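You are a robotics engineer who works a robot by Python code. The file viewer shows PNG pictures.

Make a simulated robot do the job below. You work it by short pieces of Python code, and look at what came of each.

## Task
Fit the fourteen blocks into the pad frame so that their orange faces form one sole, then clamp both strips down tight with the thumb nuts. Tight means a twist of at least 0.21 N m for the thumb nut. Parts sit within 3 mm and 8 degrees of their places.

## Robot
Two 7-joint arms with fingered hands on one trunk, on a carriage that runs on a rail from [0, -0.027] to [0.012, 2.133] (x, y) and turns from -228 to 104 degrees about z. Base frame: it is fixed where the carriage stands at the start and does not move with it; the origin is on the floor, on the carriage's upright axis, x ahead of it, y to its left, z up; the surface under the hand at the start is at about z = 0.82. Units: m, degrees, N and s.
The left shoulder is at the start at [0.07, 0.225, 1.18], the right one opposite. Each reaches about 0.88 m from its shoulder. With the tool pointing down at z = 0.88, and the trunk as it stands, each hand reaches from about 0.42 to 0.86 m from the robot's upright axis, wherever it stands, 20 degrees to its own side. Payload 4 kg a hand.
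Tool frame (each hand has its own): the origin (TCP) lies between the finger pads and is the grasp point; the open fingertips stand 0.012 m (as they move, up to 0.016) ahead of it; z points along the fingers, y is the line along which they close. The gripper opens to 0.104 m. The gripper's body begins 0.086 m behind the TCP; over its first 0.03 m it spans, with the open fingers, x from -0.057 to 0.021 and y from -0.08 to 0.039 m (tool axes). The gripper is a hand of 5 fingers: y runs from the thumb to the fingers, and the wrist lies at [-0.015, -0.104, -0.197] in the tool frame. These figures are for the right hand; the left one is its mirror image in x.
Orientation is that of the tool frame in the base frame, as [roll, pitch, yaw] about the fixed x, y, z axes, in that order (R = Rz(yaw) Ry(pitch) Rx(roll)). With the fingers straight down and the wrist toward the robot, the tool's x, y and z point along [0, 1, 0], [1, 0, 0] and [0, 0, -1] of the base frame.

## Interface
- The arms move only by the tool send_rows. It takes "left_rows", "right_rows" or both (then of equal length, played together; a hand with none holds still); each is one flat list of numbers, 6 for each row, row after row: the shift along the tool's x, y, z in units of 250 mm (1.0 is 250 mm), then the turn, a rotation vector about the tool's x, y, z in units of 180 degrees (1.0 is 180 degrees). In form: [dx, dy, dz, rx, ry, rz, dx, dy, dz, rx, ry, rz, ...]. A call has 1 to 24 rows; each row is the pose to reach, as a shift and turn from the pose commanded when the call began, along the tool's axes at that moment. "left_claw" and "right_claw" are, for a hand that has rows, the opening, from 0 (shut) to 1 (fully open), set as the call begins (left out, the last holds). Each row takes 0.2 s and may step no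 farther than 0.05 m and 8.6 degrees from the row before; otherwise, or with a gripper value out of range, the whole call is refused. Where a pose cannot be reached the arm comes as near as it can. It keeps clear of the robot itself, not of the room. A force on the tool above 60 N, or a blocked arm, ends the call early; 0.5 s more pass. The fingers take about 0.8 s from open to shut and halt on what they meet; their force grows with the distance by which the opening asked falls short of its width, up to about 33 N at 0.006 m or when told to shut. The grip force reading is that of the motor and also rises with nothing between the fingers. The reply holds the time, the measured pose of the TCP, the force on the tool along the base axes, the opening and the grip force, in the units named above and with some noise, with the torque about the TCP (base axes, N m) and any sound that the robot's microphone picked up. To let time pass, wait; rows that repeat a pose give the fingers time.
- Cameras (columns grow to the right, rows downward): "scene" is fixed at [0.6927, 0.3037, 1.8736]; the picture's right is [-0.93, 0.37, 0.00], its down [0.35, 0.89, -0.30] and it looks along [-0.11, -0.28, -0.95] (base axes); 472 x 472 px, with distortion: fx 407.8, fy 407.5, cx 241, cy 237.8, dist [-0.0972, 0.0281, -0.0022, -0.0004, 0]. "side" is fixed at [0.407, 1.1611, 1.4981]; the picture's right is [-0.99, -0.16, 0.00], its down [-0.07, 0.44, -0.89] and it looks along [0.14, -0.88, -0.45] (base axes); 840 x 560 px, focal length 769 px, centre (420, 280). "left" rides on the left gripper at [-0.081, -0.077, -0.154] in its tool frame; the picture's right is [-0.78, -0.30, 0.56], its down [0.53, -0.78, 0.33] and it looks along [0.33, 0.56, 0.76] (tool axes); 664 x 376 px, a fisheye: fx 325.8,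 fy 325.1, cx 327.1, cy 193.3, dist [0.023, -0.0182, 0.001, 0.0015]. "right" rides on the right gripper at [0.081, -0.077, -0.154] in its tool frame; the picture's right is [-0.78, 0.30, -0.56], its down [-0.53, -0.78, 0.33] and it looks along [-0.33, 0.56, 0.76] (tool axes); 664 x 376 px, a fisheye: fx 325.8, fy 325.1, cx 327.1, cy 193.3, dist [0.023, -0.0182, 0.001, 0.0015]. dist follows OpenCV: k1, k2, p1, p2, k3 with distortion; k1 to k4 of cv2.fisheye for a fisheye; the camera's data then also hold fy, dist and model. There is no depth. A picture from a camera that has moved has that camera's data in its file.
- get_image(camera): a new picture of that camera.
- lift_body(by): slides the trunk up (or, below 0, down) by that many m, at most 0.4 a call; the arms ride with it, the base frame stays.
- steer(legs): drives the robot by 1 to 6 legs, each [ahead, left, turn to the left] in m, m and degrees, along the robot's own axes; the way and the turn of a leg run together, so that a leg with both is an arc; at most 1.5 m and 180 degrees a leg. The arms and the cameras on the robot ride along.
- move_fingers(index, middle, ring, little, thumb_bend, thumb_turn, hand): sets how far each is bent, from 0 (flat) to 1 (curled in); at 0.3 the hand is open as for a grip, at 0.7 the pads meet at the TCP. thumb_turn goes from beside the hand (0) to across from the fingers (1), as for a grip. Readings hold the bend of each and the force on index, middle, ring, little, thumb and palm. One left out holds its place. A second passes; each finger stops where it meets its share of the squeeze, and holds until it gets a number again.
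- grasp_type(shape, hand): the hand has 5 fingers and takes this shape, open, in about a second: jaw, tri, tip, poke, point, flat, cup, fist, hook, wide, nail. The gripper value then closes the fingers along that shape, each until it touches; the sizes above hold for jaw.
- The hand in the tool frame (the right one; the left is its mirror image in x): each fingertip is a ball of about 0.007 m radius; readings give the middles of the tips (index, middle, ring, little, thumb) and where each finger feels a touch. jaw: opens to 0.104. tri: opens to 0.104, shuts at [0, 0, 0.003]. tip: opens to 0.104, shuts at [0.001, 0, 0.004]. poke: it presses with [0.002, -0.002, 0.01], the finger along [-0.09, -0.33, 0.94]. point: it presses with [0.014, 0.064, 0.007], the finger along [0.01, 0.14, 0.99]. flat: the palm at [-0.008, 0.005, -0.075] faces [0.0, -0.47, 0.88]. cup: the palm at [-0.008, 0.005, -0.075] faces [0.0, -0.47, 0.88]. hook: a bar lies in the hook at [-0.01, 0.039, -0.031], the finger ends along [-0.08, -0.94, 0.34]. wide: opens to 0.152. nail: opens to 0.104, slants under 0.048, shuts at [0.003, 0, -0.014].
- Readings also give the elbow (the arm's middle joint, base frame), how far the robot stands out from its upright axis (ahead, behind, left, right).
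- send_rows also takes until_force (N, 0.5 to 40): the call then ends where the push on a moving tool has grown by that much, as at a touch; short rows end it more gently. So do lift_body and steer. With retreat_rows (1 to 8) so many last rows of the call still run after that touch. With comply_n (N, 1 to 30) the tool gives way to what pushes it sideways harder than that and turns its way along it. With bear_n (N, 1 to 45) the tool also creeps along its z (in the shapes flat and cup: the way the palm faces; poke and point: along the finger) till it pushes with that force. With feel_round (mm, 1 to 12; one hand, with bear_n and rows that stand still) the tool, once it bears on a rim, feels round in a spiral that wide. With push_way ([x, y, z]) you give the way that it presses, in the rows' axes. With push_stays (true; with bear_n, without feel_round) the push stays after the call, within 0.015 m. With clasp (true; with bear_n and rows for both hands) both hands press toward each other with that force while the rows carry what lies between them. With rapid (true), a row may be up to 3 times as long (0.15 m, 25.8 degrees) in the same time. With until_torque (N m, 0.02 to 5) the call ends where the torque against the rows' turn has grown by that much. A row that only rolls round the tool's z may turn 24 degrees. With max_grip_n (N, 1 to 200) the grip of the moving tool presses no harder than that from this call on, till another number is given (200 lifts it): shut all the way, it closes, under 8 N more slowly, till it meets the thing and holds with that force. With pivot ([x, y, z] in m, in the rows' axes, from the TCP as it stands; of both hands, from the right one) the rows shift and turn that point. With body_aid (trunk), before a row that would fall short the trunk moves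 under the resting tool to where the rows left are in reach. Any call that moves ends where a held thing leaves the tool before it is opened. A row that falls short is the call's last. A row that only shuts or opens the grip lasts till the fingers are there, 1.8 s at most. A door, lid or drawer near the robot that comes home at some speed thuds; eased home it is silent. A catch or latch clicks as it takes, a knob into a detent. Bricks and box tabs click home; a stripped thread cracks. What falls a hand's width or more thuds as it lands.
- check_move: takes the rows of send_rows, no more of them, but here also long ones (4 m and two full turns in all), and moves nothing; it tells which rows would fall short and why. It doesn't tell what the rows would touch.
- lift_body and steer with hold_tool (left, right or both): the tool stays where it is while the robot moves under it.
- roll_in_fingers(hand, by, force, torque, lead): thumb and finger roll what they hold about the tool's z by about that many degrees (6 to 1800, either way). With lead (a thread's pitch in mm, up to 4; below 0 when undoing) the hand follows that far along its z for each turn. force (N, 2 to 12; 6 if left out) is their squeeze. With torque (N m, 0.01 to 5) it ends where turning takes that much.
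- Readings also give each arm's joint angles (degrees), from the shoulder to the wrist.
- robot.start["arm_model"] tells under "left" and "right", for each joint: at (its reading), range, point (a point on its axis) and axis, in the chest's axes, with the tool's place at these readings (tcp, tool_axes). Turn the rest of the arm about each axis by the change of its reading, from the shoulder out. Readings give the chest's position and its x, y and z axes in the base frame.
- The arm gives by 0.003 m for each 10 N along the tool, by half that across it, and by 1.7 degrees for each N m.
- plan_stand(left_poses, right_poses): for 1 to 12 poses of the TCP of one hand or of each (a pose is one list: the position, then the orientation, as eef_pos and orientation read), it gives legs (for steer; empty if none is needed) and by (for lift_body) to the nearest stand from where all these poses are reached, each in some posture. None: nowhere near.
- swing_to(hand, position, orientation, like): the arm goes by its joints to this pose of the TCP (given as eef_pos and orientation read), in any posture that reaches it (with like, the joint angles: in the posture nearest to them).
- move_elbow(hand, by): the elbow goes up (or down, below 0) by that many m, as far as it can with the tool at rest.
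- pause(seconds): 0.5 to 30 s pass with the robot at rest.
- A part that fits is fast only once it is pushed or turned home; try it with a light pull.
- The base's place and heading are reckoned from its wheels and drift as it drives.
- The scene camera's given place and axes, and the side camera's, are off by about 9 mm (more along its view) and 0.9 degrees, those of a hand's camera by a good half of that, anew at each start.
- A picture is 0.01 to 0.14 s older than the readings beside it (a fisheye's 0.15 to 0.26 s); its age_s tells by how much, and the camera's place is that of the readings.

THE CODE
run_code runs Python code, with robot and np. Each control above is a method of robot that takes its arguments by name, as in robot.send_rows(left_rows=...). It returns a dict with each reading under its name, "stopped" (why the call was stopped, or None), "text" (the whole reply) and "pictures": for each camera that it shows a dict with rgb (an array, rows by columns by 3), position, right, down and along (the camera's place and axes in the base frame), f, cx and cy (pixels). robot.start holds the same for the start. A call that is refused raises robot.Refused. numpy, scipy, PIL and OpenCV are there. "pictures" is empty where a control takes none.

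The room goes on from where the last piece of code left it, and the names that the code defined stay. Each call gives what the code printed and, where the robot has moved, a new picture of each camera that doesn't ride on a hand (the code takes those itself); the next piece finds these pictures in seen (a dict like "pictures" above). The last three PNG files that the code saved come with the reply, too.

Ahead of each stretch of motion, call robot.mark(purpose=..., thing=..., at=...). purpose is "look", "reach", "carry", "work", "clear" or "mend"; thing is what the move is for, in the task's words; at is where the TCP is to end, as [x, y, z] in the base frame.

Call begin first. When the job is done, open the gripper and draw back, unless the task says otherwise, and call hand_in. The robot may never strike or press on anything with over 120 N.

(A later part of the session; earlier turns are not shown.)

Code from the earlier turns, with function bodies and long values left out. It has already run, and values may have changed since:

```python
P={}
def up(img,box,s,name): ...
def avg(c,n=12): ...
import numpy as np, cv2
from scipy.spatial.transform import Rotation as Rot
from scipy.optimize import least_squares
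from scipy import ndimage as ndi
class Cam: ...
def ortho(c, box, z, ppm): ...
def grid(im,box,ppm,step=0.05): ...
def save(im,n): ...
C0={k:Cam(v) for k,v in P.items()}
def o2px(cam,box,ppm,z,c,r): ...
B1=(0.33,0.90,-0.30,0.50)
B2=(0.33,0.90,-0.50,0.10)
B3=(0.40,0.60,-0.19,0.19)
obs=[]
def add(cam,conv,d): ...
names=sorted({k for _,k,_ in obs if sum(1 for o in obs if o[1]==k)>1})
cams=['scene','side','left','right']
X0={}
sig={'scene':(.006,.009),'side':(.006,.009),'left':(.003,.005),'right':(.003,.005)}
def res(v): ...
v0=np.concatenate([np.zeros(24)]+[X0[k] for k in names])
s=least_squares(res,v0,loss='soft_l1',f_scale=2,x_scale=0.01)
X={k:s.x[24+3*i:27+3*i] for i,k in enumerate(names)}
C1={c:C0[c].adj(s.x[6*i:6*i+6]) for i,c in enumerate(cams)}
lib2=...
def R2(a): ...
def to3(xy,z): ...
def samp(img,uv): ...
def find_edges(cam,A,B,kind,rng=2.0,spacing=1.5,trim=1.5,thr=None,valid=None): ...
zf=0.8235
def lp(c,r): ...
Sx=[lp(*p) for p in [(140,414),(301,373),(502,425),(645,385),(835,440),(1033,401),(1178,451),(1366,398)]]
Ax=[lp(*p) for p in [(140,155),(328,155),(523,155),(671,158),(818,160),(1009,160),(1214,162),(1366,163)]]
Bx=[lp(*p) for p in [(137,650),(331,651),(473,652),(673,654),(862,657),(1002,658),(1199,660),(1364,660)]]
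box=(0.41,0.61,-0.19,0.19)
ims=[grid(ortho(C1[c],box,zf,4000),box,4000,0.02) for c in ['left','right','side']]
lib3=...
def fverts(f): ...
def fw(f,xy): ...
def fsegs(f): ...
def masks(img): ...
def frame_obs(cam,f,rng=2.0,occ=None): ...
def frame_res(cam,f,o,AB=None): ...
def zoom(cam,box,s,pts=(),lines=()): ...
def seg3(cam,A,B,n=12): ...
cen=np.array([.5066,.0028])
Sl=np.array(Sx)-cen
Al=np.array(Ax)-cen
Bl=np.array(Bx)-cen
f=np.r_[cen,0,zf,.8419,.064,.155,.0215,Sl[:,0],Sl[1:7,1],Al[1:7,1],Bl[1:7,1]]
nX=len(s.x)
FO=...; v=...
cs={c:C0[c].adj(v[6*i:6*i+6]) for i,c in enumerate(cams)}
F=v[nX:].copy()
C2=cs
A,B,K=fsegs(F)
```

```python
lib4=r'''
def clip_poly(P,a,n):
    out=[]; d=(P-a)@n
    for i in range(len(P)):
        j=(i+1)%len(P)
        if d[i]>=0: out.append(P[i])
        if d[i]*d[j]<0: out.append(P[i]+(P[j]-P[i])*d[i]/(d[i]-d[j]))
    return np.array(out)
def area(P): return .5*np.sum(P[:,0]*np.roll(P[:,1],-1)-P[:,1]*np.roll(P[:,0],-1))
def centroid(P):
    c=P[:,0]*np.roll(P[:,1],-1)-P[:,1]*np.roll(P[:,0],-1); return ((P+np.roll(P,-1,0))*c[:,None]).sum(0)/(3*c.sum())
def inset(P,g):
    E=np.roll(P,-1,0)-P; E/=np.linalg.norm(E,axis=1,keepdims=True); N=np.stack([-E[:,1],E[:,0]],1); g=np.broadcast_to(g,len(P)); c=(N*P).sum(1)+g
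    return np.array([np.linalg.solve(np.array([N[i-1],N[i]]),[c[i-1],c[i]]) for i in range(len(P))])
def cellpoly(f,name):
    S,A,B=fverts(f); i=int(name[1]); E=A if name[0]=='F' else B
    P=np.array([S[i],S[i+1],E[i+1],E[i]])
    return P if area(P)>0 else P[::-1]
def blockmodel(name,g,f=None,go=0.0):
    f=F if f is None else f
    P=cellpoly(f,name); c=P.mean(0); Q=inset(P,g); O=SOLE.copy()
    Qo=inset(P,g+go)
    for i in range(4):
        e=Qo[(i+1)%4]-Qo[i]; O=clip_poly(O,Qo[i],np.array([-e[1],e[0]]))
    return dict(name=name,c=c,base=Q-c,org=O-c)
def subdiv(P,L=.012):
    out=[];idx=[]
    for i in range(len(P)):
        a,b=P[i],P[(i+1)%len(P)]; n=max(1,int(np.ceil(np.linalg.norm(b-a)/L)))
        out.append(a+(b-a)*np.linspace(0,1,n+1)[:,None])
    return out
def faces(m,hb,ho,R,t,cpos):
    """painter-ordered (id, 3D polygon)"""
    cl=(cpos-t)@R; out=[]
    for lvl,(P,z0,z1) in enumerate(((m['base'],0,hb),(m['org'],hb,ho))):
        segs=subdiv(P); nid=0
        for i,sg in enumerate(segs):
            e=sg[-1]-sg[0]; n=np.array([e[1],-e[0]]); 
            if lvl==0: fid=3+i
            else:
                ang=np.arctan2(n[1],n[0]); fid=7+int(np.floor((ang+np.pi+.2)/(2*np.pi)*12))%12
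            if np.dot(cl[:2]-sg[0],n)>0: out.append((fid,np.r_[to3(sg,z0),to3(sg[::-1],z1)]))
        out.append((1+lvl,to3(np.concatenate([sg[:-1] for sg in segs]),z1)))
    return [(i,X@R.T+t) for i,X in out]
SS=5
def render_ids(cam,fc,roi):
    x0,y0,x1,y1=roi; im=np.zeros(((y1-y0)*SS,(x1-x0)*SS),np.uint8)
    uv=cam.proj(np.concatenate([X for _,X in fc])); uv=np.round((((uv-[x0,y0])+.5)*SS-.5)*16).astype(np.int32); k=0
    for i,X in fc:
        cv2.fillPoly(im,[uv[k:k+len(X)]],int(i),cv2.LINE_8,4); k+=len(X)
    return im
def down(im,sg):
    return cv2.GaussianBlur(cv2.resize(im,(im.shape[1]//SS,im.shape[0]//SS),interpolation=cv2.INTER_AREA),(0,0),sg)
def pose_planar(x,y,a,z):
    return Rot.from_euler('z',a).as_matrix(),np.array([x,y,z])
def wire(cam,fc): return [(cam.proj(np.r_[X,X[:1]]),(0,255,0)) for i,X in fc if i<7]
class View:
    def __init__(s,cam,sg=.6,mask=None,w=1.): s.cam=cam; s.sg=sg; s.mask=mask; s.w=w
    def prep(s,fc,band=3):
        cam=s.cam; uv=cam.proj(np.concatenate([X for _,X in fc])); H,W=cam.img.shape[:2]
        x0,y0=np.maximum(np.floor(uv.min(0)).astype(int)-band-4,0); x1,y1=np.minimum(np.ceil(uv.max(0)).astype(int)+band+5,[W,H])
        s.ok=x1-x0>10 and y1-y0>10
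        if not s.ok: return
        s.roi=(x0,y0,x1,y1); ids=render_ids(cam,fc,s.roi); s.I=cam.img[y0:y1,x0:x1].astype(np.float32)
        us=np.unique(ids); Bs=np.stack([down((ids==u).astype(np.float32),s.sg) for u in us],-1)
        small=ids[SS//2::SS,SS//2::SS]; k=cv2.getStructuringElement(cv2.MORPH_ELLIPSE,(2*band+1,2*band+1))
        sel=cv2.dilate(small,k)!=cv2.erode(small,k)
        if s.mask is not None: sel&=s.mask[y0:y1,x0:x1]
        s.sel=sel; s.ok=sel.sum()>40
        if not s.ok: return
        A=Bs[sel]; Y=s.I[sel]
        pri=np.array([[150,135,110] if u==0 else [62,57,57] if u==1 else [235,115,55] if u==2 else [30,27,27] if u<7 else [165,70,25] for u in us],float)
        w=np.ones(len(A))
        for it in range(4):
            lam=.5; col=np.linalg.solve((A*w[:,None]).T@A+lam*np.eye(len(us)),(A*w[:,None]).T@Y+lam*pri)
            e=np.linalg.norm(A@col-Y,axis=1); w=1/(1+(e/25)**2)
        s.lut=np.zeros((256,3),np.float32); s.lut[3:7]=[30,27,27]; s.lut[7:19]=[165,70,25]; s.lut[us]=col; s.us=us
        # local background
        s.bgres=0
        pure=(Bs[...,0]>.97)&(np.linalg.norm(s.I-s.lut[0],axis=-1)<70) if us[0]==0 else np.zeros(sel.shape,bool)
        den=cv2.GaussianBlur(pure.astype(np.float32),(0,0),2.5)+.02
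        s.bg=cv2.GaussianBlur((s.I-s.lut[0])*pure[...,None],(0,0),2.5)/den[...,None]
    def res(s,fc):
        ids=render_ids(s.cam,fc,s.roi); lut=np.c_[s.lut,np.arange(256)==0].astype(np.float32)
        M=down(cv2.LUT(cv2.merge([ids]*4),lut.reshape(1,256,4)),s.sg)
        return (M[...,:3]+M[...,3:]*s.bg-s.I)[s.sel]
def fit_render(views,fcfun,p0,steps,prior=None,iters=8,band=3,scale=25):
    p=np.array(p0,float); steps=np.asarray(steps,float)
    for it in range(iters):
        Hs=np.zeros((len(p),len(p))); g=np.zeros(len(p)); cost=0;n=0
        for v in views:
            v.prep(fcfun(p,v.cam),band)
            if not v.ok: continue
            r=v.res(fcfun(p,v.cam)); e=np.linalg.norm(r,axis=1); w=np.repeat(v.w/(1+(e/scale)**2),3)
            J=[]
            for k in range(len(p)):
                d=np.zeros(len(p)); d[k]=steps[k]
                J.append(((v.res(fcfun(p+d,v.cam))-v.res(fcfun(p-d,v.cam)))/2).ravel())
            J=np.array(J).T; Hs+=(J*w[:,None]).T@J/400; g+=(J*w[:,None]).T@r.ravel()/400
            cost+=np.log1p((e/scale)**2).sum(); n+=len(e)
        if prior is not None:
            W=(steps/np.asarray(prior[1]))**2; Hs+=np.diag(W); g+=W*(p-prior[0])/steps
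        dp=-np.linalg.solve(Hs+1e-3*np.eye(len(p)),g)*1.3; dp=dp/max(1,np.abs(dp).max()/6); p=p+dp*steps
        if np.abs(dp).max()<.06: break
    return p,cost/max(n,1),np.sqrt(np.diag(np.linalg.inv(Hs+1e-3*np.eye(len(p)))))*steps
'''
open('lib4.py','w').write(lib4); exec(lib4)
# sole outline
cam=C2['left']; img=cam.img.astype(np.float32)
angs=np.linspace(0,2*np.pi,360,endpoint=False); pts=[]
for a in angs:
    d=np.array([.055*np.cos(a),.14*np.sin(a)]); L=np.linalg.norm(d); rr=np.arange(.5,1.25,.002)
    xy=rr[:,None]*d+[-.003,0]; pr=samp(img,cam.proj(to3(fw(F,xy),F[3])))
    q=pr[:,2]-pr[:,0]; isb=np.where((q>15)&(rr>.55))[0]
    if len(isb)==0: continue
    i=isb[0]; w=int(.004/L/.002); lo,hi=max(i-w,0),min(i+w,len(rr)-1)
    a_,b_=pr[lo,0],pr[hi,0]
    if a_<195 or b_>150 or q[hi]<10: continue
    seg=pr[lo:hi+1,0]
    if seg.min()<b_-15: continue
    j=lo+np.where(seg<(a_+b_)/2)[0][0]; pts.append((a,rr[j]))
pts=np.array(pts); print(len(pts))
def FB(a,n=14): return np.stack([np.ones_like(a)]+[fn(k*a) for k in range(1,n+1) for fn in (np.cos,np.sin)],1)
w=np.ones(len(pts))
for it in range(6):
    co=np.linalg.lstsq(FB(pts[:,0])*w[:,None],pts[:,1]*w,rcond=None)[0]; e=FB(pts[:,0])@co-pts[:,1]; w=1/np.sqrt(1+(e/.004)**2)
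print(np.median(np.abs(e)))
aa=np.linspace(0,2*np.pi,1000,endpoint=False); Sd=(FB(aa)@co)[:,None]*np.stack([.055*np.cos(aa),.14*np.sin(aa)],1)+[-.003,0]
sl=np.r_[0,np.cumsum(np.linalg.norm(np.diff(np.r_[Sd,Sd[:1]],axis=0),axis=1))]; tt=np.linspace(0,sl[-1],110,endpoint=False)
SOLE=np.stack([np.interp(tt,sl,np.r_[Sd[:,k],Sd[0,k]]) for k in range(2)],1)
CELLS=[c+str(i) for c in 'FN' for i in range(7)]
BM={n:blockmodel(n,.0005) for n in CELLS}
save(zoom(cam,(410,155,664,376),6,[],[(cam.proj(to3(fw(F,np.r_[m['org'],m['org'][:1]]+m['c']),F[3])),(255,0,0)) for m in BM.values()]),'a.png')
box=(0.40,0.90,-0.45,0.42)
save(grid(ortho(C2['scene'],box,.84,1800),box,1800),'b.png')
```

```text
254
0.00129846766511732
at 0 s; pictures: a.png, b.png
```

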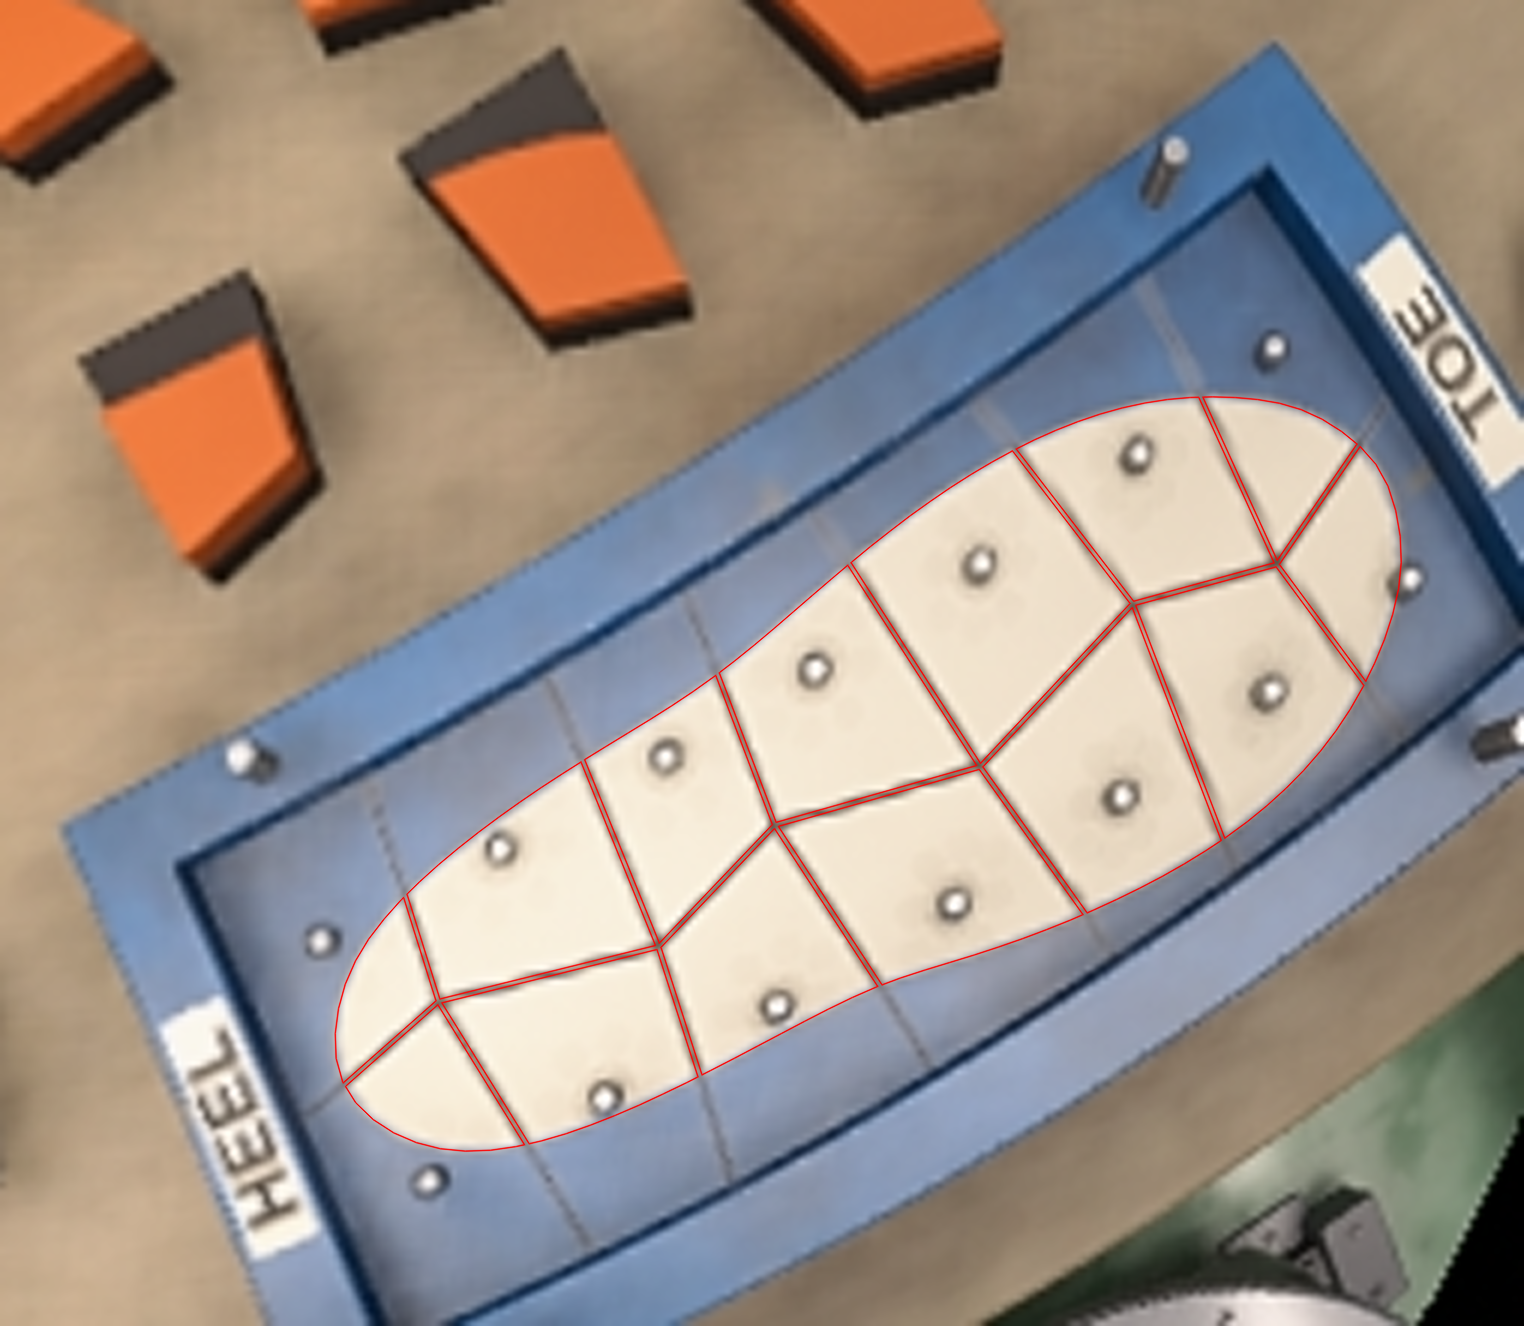

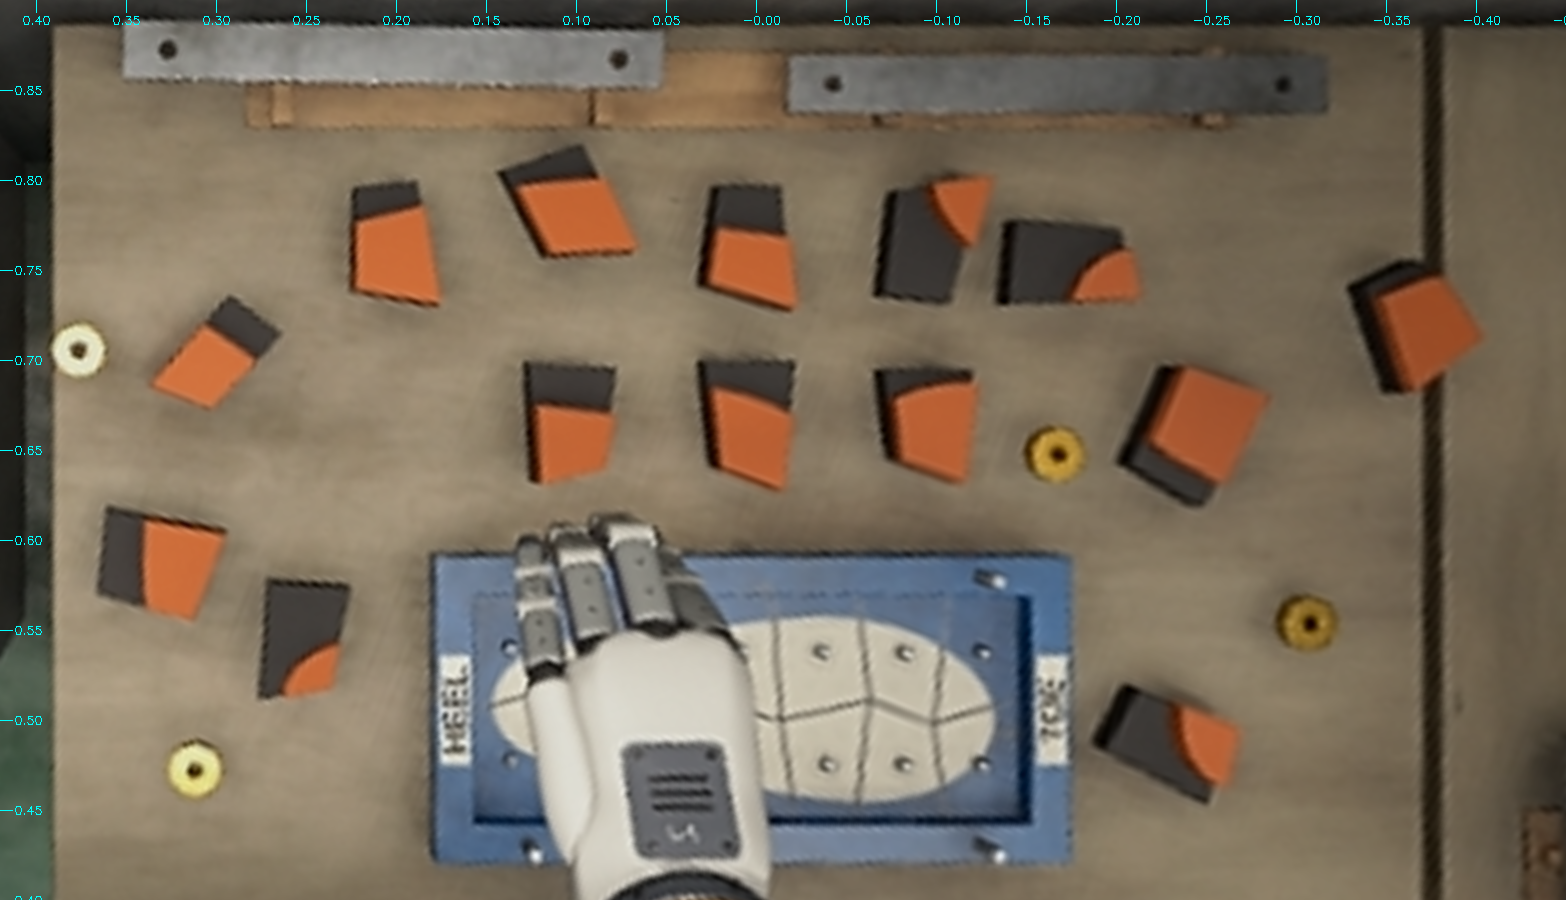

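```python
import time
init=[(215,355,-37),(158,562,88),(302,635,0),(392,243,3),(565,203,22),(748,245,0),(925,240,172),(1068,262,90),(570,420,0),(748,420,0),(927,422,0),(1193,433,150),(1410,328,25),(1165,742,65)]
corner={2,6,7,13}
zt0=0.8165
def mkfc(m,hb=.018,zt=zt0):
    def fcf(p,cam):
        R,t=pose_planar(p[0],p[1],p[2],zt); return faces(m,hb,p[3],R,t,cam.pos)
    return fcf
t0=time.time(); RES={}
def vset(b):
    L=['scene']
    if b in (0,2,3,4,5,6,7,8,9,10,11): L.append('left')
    if b in (5,6,7,9,10,11,12,13): L.append('right')
    if b in (0,1,2,3,4,8,12): L.append('side')
    return [View(C2[c],sg=.7) for c in L]
for b,(c,r,a) in enumerate(init):
    x=.9-r/1800; y=.42-c/1800; y+= (0.3-y)*.003
    cand=[n for n in CELLS if (n[1] in '06')==(b in corner)]
    out=[]
    for n in cand:
        yaw=np.radians(a+(180 if n[0]=='N' else 0)); m=BM[n]
        p0=[x,y,yaw,.031]
        p,cost,_=fit_render(vset(b)[:1],mkfc(m),p0,[.0005,.0005,.02,.0005],prior=(np.array(p0),[1,1,1,.0005]),iters=8,band=3,scale=50)
        out.append((cost,n,p))
    out.sort(key=lambda o:o[0]); out2=[]
    for cost,n,p in out[:4]:
        p,cost,_=fit_render(vset(b),mkfc(BM[n]),p,[.0003,.0003,.01,.0005],iters=6,band=3)
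        out2.append((cost,n,p))
    out2.sort(key=lambda o:o[0]); RES[b]=out2
    print(b,[(n,round(c,3)) for c,n,p in out2],out2[0][2],round(time.time()-t0),flush=True)
```

```text
0 [('F2', np.float32(0.383)), ('N2', np.float32(0.799)), ('F4', np.float32(1.075)), ('F3', np.float32(1.083))] [ 0.703   0.2983 -0.6713  0.0358] 2
1 [('F1', np.float32(0.393)), ('N2', np.float32(0.815)), ('F5', np.float32(0.938)), ('F2', np.float32(0.981))] [0.5867 0.3344 1.4543 0.0268] 5
2 [('F0', np.float32(0.561)), ('N6', np.float32(0.797)), ('N0', np.float32(1.044)), ('F6', np.float32(1.216))] [ 0.5448  0.2519 -0.0796  0.0262] 7
3 [('F3', np.float32(0.466)), ('N1', np.float32(0.625)), ('F2', np.float32(1.005)), ('F4', np.float32(1.22))] [0.7672 0.2026 0.111  0.0328] 9
4 [('N3', np.float32(0.413)), ('N5', np.float32(0.721)), ('F5', np.float32(0.866)), ('N2', np.float32(0.981))] [0.7866 0.1044 3.4693 0.0324] 12
5 [('N1', np.float32(0.223)), ('F3', np.float32(0.675)), ('F1', np.float32(0.773)), ('N2', np.float32(1.056))] [0.7665 0.0021 3.1108 0.0271] 15
6 [('F6', np.float32(0.313)), ('N0', np.float32(0.648)), ('N6', np.float32(0.825)), ('F0', np.float32(1.003))] [ 0.767  -0.0982  3.0213  0.0306] 17
7 [('N0', np.float32(0.271)), ('F6', np.float32(0.562)), ('F0', np.float32(0.76)), ('N6', np.float32(0.781))] [ 0.7552 -0.1769  4.6217  0.0274] 19
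8 [('N2', np.float32(0.394)), ('F5', np.float32(0.814)), ('F4', np.float32(1.045)), ('N1', np.float32(1.165))] [0.6665 0.1027 3.0752 0.0362] 22
9 [('F5', np.float32(0.302)), ('N2', np.float32(0.757)), ('N3', np.float32(0.786)), ('F4', np.float32(1.103))] [ 0.6668  0.0021 -0.0034  0.0273] 24
10 [('N5', np.float32(0.224)), ('F5', np.float32(0.71)), ('N3', np.float32(0.914)), ('F3', np.float32(1.008))] [ 0.6663 -0.0979  3.1424  0.0271] 27
11 [('F4', np.float32(0.22)), ('N3', np.float32(0.463)), ('F5', np.float32(0.59)), ('F3', np.float32(0.688))] [ 0.6598 -0.246   2.5958  0.0253] 30
12 [('N4', np.float32(0.602)), ('F4', np.float32(0.636)), ('F2', np.float32(0.664)), ('F3', np.float32(0.779))] [ 0.7212 -0.3651  3.5749  0.0302] 33
13 [('N6', np.float32(0.261)), ('F0', np.float32(0.733)), ('N0', np.float32(1.007)), ('F6', np.float32(1.057))] [ 0.487  -0.233   4.2153  0.0304] 34
at 0 s; pictures: none, as the robot has not moved
```

```python
ASG={RES[b][0][1]:b for b in RES}; BP={n:RES[b][0][2].copy() for n,b in ASG.items()}
camv={c:v[6*i:6*i+6].copy() for i,c in enumerate(cams)}
shared=np.array([.8165,.018,.0005])
from functools import lru_cache
@lru_cache(None)
def bmc(n,g): return blockmodel(n,g)
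def allfc(n,cam):
    p=BP[n]; R,t=pose_planar(p[0],p[1],p[2],shared[0]); return faces(bmc(n,round(shared[2],7)),shared[1],p[3],R,t,cam.pos)
def vis(n,c):
    b=ASG[n]
    return c in('scene','side') or (c=='left' and b in (0,2,3,4,5,6,7,8,9,10,11,12)) or (c=='right' and b in (4,5,6,7,8,9,10,11,12,13))
def othermask(n,cam):
    m=np.zeros(cam.img.shape[:2],np.uint8)
    for k in CELLS:
        if k==n: continue
        uv=cam.proj(np.concatenate([X for _,X in allfc(k,cam)]))
        if np.abs(uv).max()<2000: cv2.fillConvexPoly(m,cv2.convexHull(np.round(uv).astype(np.int32)),1)
    return cv2.dilate(m,np.ones((3,3),np.uint8))==0
SG={'scene':.55,'side':.5,'left':.6,'right':.75}
for it in range(10):
    N=24+3+56+3; Hs=np.zeros((N,N)); g=np.zeros(N); tot={}
    st=np.r_[np.tile([.0003]*3+[.0005]*3,4),.0003,.0003,.0002,np.tile([.0003,.0003,.01,.0004],14),.0003,.0003,.002]
    for bi,n in enumerate(CELLS):
        for ci,c in enumerate(cams):
            if not vis(n,c): continue
            idx=np.r_[6*ci+np.arange(6),24+np.arange(3),27+4*bi+np.arange(4)]
            q0=np.r_[camv[c],shared,BP[n]]
            cam=C0[c].adj(camv[c]); V=View(cam,SG[c],othermask(n,cam))
            def ev(q,prep=False):
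                V.cam=C0[c].adj(q[:6]); R,t=pose_planar(q[9],q[10],q[11],q[6]); fc=faces(bmc(n,round(q[8],7)),q[7],q[12],R,t,V.cam.pos)
                if prep:
                    V.prep(fc)
                    if not V.ok: return None
                return V.res(fc)
            r=ev(q0,True)
            if r is None: continue
            e=np.linalg.norm(r,axis=1); w=np.repeat(1/(1+(e/25)**2),3); tot[n,c]=np.log1p((e/25)**2).mean()
            J=np.array([((ev(q0+np.eye(13)[k]*st[idx[k]])-ev(q0-np.eye(13)[k]*st[idx[k]]))/2).ravel() for k in range(13)]).T
            Hs[np.ix_(idx,idx)]+=(J*w[:,None]).T@J/1600; g[idx]+=(J*w[:,None]).T@r.ravel()/1600
    for ci,c in enumerate(cams):
        idx=np.r_[6*ci+np.arange(6),83,84,85]
        def ev(q):
            f_=F.copy(); f_[:3]=q[6:]; return frame_res(C0[c].adj(q[:6]),f_,FO[c])/.5
        q0=np.r_[camv[c],F[:3]]; r=ev(q0); w=1/(1+r**2)
        J=np.array([(ev(q0+np.eye(9)[k]*st[idx[k]])-r) for k in range(9)]).T
        Hs[np.ix_(idx,idx)]+=(J*w[:,None]).T@J; g[idx]+=(J*w[:,None]).T@r
        sg_=np.repeat(sig[c],3); i6=idx[:6]; Hs[i6,i6]+=(st[i6]/sg_)**2*4; g[i6]+=camv[c]*st[i6]/sg_**2*4
    # gauge: keep the frame where it is
    for k in (83,84,85): Hs[k,k]+=1e4
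    dp=-np.linalg.solve(Hs+1e-3*np.eye(N),g)*st*1.2
    for ci,c in enumerate(cams): camv[c]+=dp[6*ci:6*ci+6]
    shared+=dp[24:27]
    for bi,n in enumerate(CELLS): BP[n]+=dp[27+4*bi:31+4*bi]
    print(it,shared,np.mean(list(tot.values())),flush=True)
for c in cams: print(c,camv[c][:3],np.degrees(camv[c][3:]))
for n in CELLS: print(n,BP[n][:2],round(np.degrees(BP[n][2]),1),round(BP[n][3]*1000,1),{c:round(float(tot[n,c]),2) for c in cams if (n,c) in tot})
C3={c:C0[c].adj(camv[c]) for c in cams}
save(zoom(C3['side'],(255,215,525,475),5,[],sum([wire(C3['side'],allfc(n,C3['side'])) for n in CELLS],[])),'a.png')
save(zoom(C3['right'],(0,0,340,330),4,[],sum([wire(C3['right'],allfc(n,C3['right'])) for n in CELLS],[])),'b.png')
```

```text
0 [0.8163 0.0177 0.0007] 0.34174073
1 [0.8162 0.0177 0.0009] 0.3026069
2 [0.8161 0.0176 0.0009] 0.28924224
3 [0.8161 0.0177 0.001 ] 0.28314558
4 [0.8161 0.0177 0.001 ] 0.27774617
5 [0.8161 0.0177 0.001 ] 0.27326947
6 [0.8161 0.0177 0.001 ] 0.26675186
7 [0.8161 0.0177 0.001 ] 0.26105627
8 [0.816  0.0177 0.001 ] 0.25749618
9 [0.816  0.0177 0.001 ] 0.25627747
scene [-0.0004  0.0077 -0.0026] [-0.917   0.1962 -0.0561]
side [-0.0011  0.0004  0.0056] [ 0.0487 -0.0945 -0.5883]
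left [ 0.0005 -0.0024  0.0015] [ 0.0926 -0.5834 -0.4312]
right [ 0.0007  0.0083 -0.0035] [-0.1105  0.0512 -0.0322]
F0 [0.5451 0.2516] -4.7 27.0 {'scene': 0.24, 'side': 0.36, 'left': 0.42}
F1 [0.5867 0.3339] 82.6 27.5 {'scene': 0.24, 'side': 0.3}
F2 [0.7032 0.2985] -37.4 36.5 {'scene': 0.28, 'side': 0.26, 'left': 0.22}
F3 [0.7673 0.2024] 6.0 33.5 {'scene': 0.25, 'side': 0.3, 'left': 0.2}
F4 [ 0.6593 -0.246 ] 148.7 26.6 {'scene': 0.19, 'side': 0.32, 'left': 0.21, 'right': 0.2}
F5 [0.6667 0.0021] 0.0 27.7 {'scene': 0.23, 'side': 0.33, 'left': 0.2, 'right': 0.17}
F6 [ 0.7667 -0.0979] 172.8 32.4 {'scene': 0.2, 'side': 0.27, 'left': 0.18, 'right': 0.25}
N0 [ 0.7548 -0.1767] 264.8 27.8 {'scene': 0.18, 'side': 0.26, 'left': 0.17, 'right': 0.21}
N1 [0.7666 0.0021] 178.2 27.4 {'scene': 0.2, 'side': 0.26, 'left': 0.2, 'right': 0.16}
N2 [0.6667 0.1023] 176.2 36.5 {'scene': 0.23, 'side': 0.26, 'left': 0.2, 'right': 0.26}
N3 [0.7868 0.1042] 198.8 32.8 {'scene': 0.19, 'side': 0.3, 'left': 0.22, 'right': 0.28}
N4 [ 0.7228 -0.3697] 206.4 27.4 {'scene': 0.28, 'side': 0.27, 'left': 0.28, 'right': 0.22}
N5 [ 0.6663 -0.0978] 180.1 27.4 {'scene': 0.2, 'side': 0.4, 'left': 0.19, 'right': 0.15}
N6 [ 0.487  -0.2328] 241.0 32.8 {'scene': 0.19, 'side': 1.0, 'right': 0.22}
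at 0 s; pictures: a.png, b.png
```

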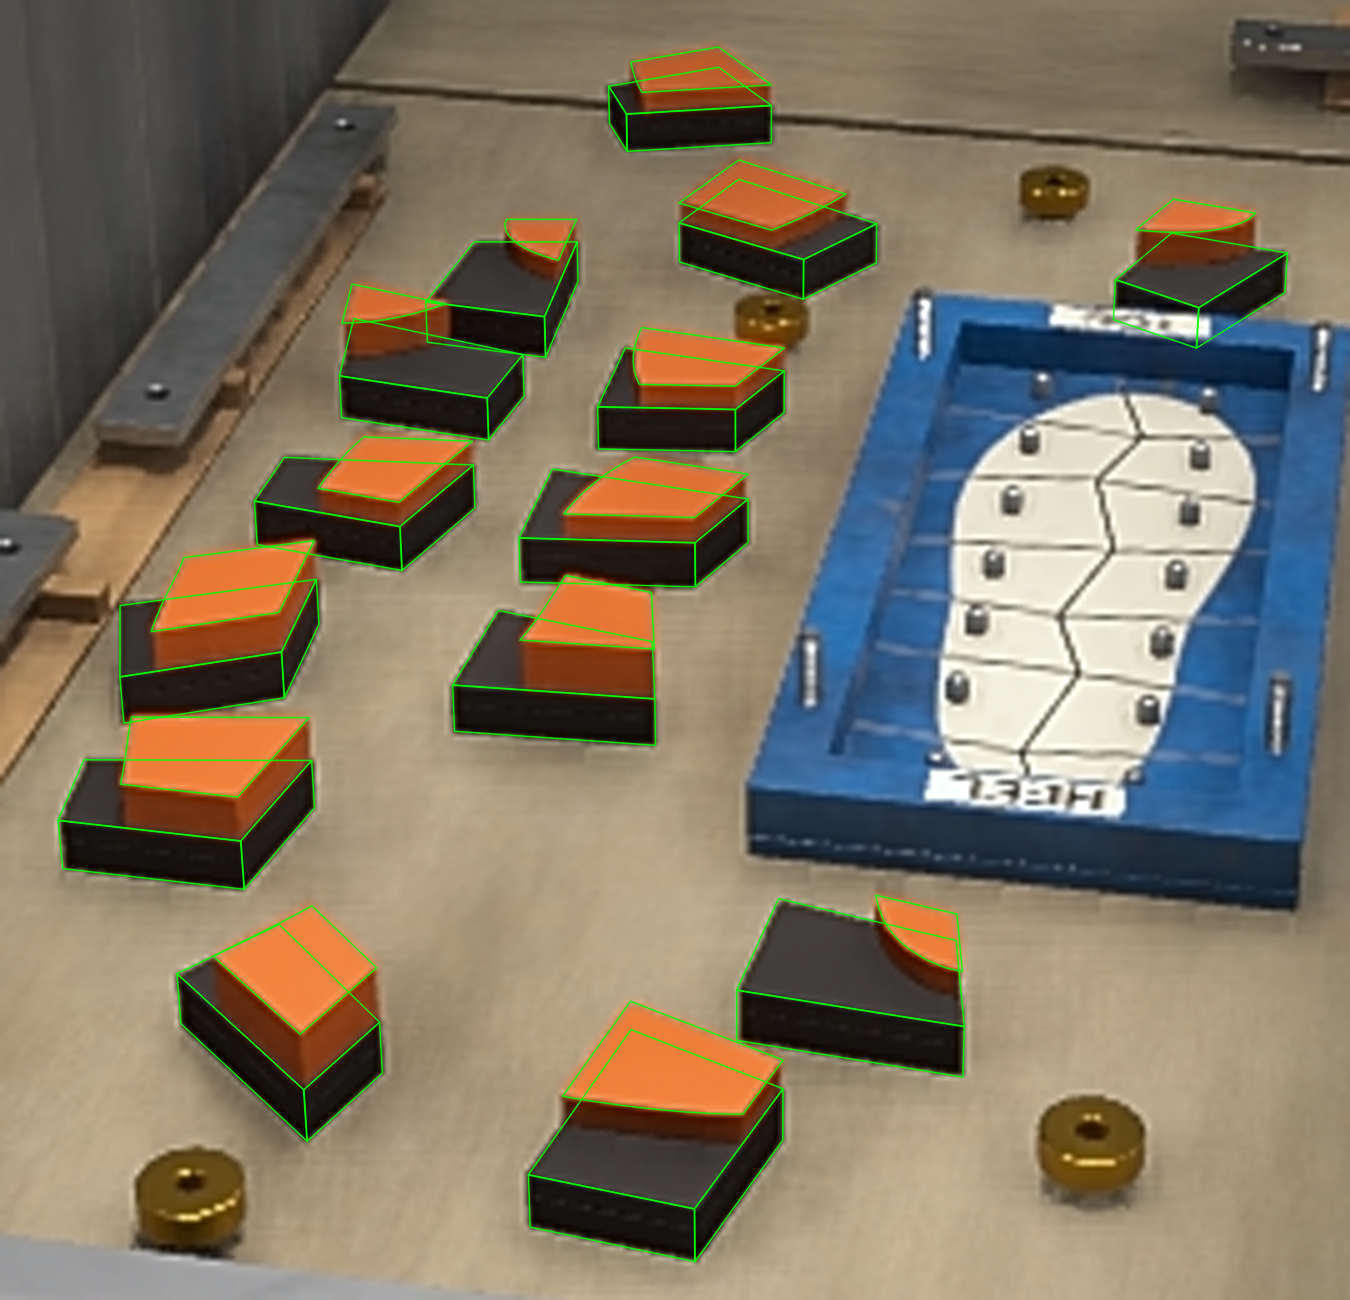

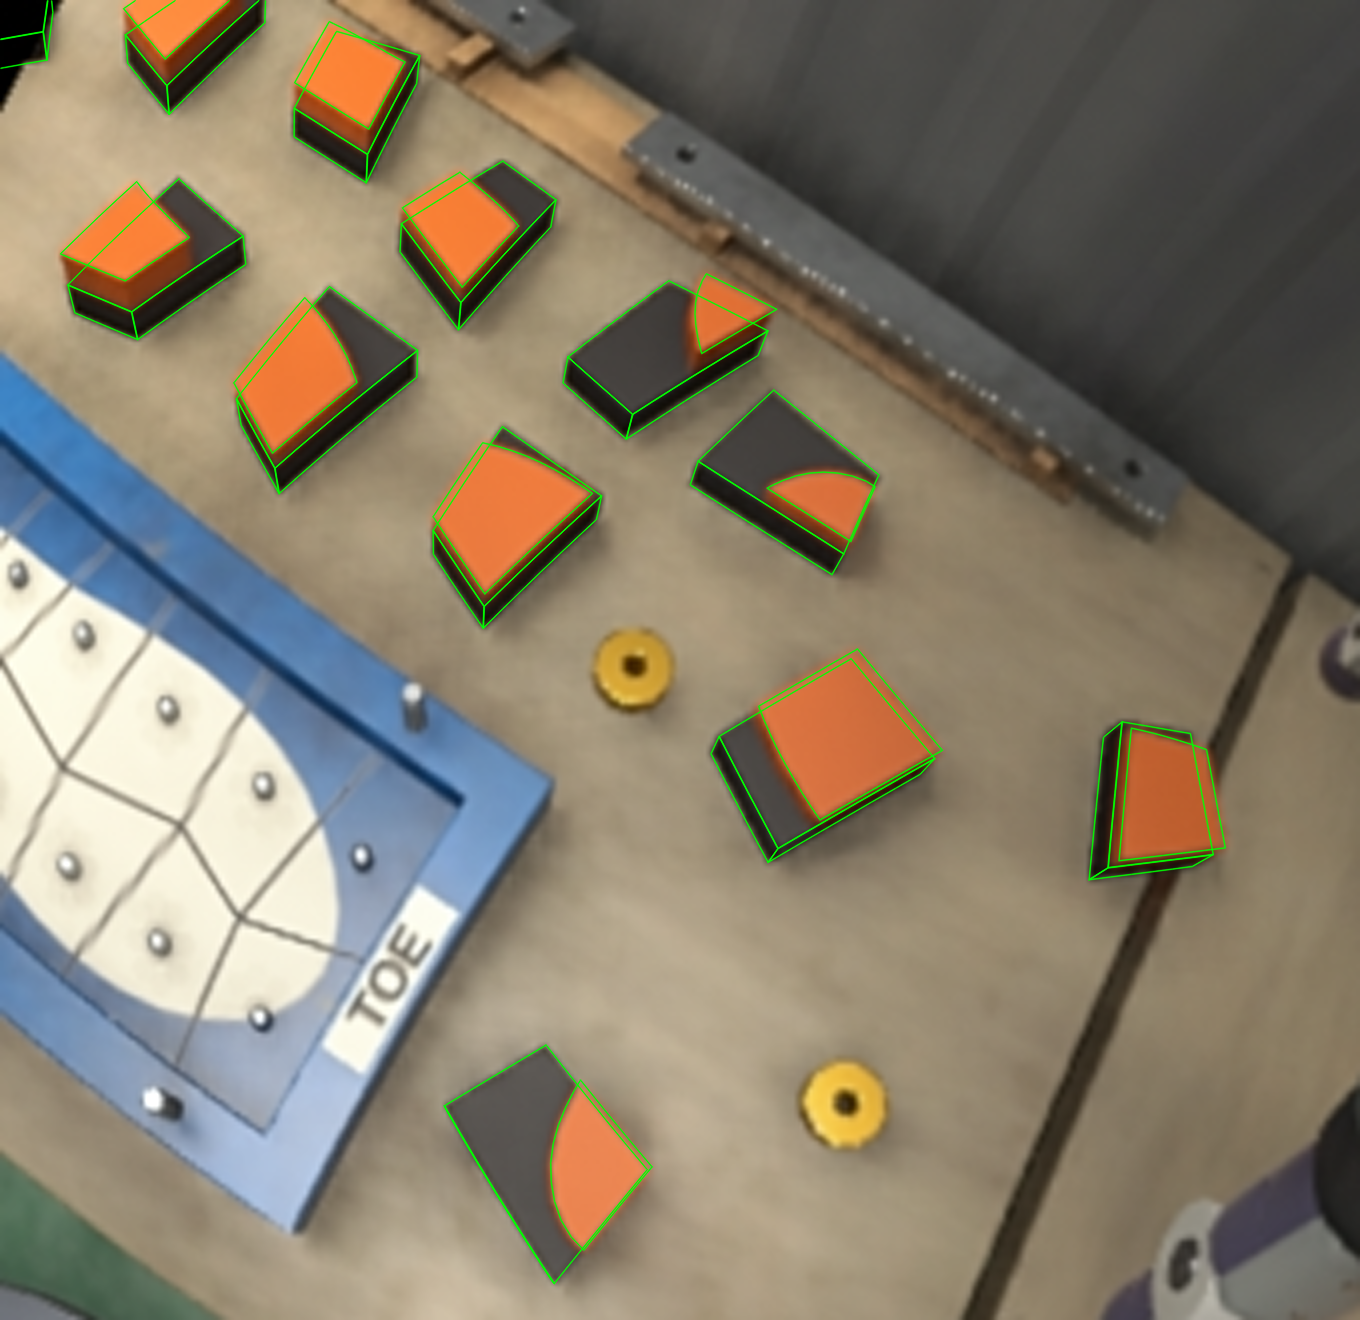

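```python
lib5=r'''
AM=robot.start['arm_model']
def rodr(a,t):
    K=np.array([[0,-a[2],a[1]],[a[2],0,-a[0]],[-a[1],a[0],0]]); return np.eye(3)+np.sin(t)*K+(1-np.cos(t))*K@K
ARM={h:dict(at=np.radians(AM[h]['at']),pt=np.array(AM[h]['point']),ax=np.array(AM[h]['axis'])/np.linalg.norm(AM[h]['axis'],axis=1,keepdims=True),rg=np.radians(AM[h]['range']),tcp=np.array(AM[h]['tcp']),R=np.array(AM[h]['tool_axes']).T) for h in ('left','right')}
def fk(h,q):
    a=ARM[h]; R=np.eye(3); t=np.zeros(3); P=[];A=[]
    for i in range(7):
        P.append(R@a['pt'][i]+t); A.append(R@a['ax'][i]); r=rodr(a['ax'][i],q[i]-a['at'][i])
        t=t+R@(a['pt'][i]-r@a['pt'][i]); R=R@r
    return R@a['tcp']+t,R@a['R'],np.array(P),np.array(A)
def rotv(R): return cv2.Rodrigues(R)[0].ravel()
def ik(h,p,R,q0,it=40,mg=np.radians(4),cen=.03):
    q=np.array(q0,float); rg=ARM[h]['rg']; mid=rg.mean(1); hw=(rg[:,1]-rg[:,0])/2
    for k in range(it):
        x,Rx,P,A=fk(h,q); e=np.r_[p-x,.25*rotv(R@Rx.T)]
        J=np.r_[np.cross(A,x-P).T,.25*A.T]; W=np.ones(7)
        for rep in range(2):
            Jw=J*W; Ji=Jw.T@np.linalg.inv(Jw@Jw.T+2e-4*np.eye(6)); u=(q-mid)/hw; z=-cen*u**5*10*(k<it-6)*W
            dq=W*(Ji@e+z-Ji@(Jw@z)); hit=((q+dq<rg[:,0]+mg)&(dq<0))|((q+dq>rg[:,1]-mg)&(dq>0))
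            if not hit.any(): break
            W[hit]=.02
        dq/=max(1,np.abs(dq).max()/.35); q=np.clip(q+dq,rg[:,0]+mg,rg[:,1]-mg)
    x,Rx,P,A=fk(h,q); return q,np.linalg.norm(np.r_[p-x,.25*rotv(R@Rx.T)])
def Rz(d): return Rot.from_euler('z',d,degrees=True).as_matrix()
def Rtool(psi):
    "psi: direction of the tool's y in the base frame, degrees from +x (0 = as at the start)"
    return Rz(psi)@np.array([[0,1,0],[1,0,0],[0,0,-1.]])
def tochest(p,R,stand):
    y,hd,z=stand; Rc=Rz(hd); return Rc.T@(np.asarray(p)-[0,y,z]),Rc.T@R
'''
open('lib5.py','w').write(lib5); exec(lib5)
def yawrange(h,xy,stand,z=.845):
    q,e=ik(h,*tochest([*xy,z],Rtool(-30 if h=='left' else 30),stand),ARM[h]['at'],it=60); out={}
    p0=-30 if h=='left' else 30
    for sgn in (1,-1):
        qq=q.copy()
        for psi in range(p0,p0+sgn*211,sgn*15):
            qq,e=ik(h,*tochest([*xy,z],Rtool(psi),stand),qq,it=16); out[psi]=e<.002
    return ''.join(('|' if k%90==0 else '')+('#' if out[k] else '.') for k in sorted(out)), min(out)
t0=time.time()
for st_ in [(0,0,1.18),(0,0,1.3),(0,-30,1.18),(0,-30,1.3),(0,-50,1.18),(0,-50,1.3),(0,-50,1.4)]:
    print(st_)
    for xy in [(.475,.13),(.475,0),(.475,-.13),(.54,-.13),(.667,-.1),(.767,0),(.767,-.1),(.787,.1),(.72,-.37)]:
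        print('  ',xy,yawrange('left',xy,st_))
print(time.time()-t0)
```

```text
(0, 0, 1.18)
   (0.475, 0.13) ('.###|######|######|######|......|.', -240)
   (0.475, 0) ('####|######|######|######|......|.', -240)
   (0.475, -0.13) ('....|######|######|#####.|......|.', -240)
   (0.54, -0.13) ('....|...###|######|####..|......|.', -240)
   (0.667, -0.1) ('....|......|.#####|###...|......|.', -240)
   (0.767, 0) ('....|......|...###|##....|......|.', -240)
   (0.767, -0.1) ('....|......|......|......|......|.', -240)
   (0.787, 0.1) ('....|......|....##|###...|......|.', -240)
   (0.72, -0.37) ('....|......|......|......|......|.', -240)
(0, 0, 1.3)
   (0.475, 0.13) ('.###|######|######|######|#.....|.', -240)
   (0.475, 0) ('.###|######|######|#####.|......|.', -240)
   (0.475, -0.13) ('....|..####|######|####..|......|.', -240)
   (0.54, -0.13) ('....|....##|######|###...|......|.', -240)
   (0.667, -0.1) ('....|......|..####|##....|......|.', -240)
   (0.767, 0) ('....|......|......|......|......|.', -240)
   (0.767, -0.1) ('....|......|......|......|......|.', -240)
   (0.787, 0.1) ('....|......|......|......|......|.', -240)
   (0.72, -0.37) ('....|......|......|......|......|.', -240)
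(0, -30, 1.18)
   (0.475, 0.13) ('####|######|####..|...##.|......|.', -240)
   (0.475, 0) ('####|######|######|####..|......|.', -240)
   (0.475, -0.13) ('####|######|######|####..|......|.', -240)
   (0.54, -0.13) ('####|######|######|#####.|......|.', -240)
   (0.667, -0.1) ('....|.#####|######|######|###...|.', -240)
   (0.767, 0) ('....|.....#|######|######|#.....|.', -240)
   (0.767, -0.1) ('....|......|######|#####.|......|.', -240)
   (0.787, 0.1) ('....|......|######|######|##....|.', -240)
   (0.72, -0.37) ('....|......|......|......|......|.', -240)
(0, -30, 1.3)
   (0.475, 0.13) ('####|######|######|######|......|.', -240)
   (0.475, 0) ('####|######|######|######|......|.', -240)
   (0.475, -0.13) ('####|######|######|#####.|......|.', -240)
   (0.54, -0.13) ('.###|######|######|######|......|.', -240)
   (0.667, -0.1) ('....|...###|######|######|#.....|.', -240)
   (0.767, 0) ('....|......|######|######|......|.', -240)
   (0.767, -0.1) ('....|......|.#####|####..|......|.', -240)
   (0.787, 0.1) ('....|......|.#####|######|......|.', -240)
   (0.72, -0.37) ('....|......|......|......|......|.', -240)
(0, -50, 1.18)
   (0.475, 0.13) ('####|######|####..|......|......|.', -240)
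   (0.475, 0) ('####|######|##....|...#..|......|.', -240)
   (0.475, -0.13) ('####|######|######|###...|......|.', -240)
   (0.54, -0.13) ('####|######|######|#####.|......|.', -240)
   (0.667, -0.1) ('.###|######|######|######|#.....|.', -240)
   (0.767, 0) ('....|...###|######|######|####..|.', -240)
   (0.767, -0.1) ('....|...###|######|######|##....|.', -240)
   (0.787, 0.1) ('....|....##|######|######|####..|.', -240)
   (0.72, -0.37) ('....|......|######|###...|......|.', -240)
(0, -50, 1.3)
   (0.475, 0.13) ('....|.....#|######|######|......|#', -240)
   (0.475, 0) ('....|....##|######|#####.|.....#|#', -240)
   (0.475, -0.13) ('####|######|######|####..|.....#|#', -240)
   (0.54, -0.13) ('####|######|######|#####.|....##|#', -240)
   (0.667, -0.1) ('..##|######|######|######|##..#.|.', -240)
   (0.767, 0) ('....|.....#|######|######|##....|.', -240)
   (0.767, -0.1) ('....|.....#|######|######|#.....|.', -240)
   (0.787, 0.1) ('....|......|######|######|##....|.', -240)
   (0.72, -0.37) ('....|......|.#####|#.....|......|.', -240)
(0, -50, 1.4)
   (0.475, 0.13) ('###.|......|.#####|######|######|#', -240)
   (0.475, 0) ('####|######|######|######|######|#', -240)
   (0.475, -0.13) ('####|######|######|######|###...|#', -240)
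   (0.54, -0.13) ('####|######|######|######|######|.', -240)
   (0.667, -0.1) ('....|...###|######|######|##....|.', -240)
   (0.767, 0) ('....|......|.#####|######|......|.', -240)
   (0.767, -0.1) ('....|......|.#####|#####.|......|.', -240)
   (0.787, 0.1) ('....|......|..####|######|......|.', -240)
   (0.72, -0.37) ('....|......|......|......|......|.', -240)
21.82353448867798
at 0 s; pictures: none, as the robot has not moved
```

```python
up(P['scene']['rgb'],(0,150,300,472),4,'a.png')
up(P['side']['rgb'],(140,290,320,450),8,'b.png')
up(P['side']['rgb'],(440,410,510,470),16,'c.png')
```

```text
at 0 s; pictures: a.png, b.png, c.png
```

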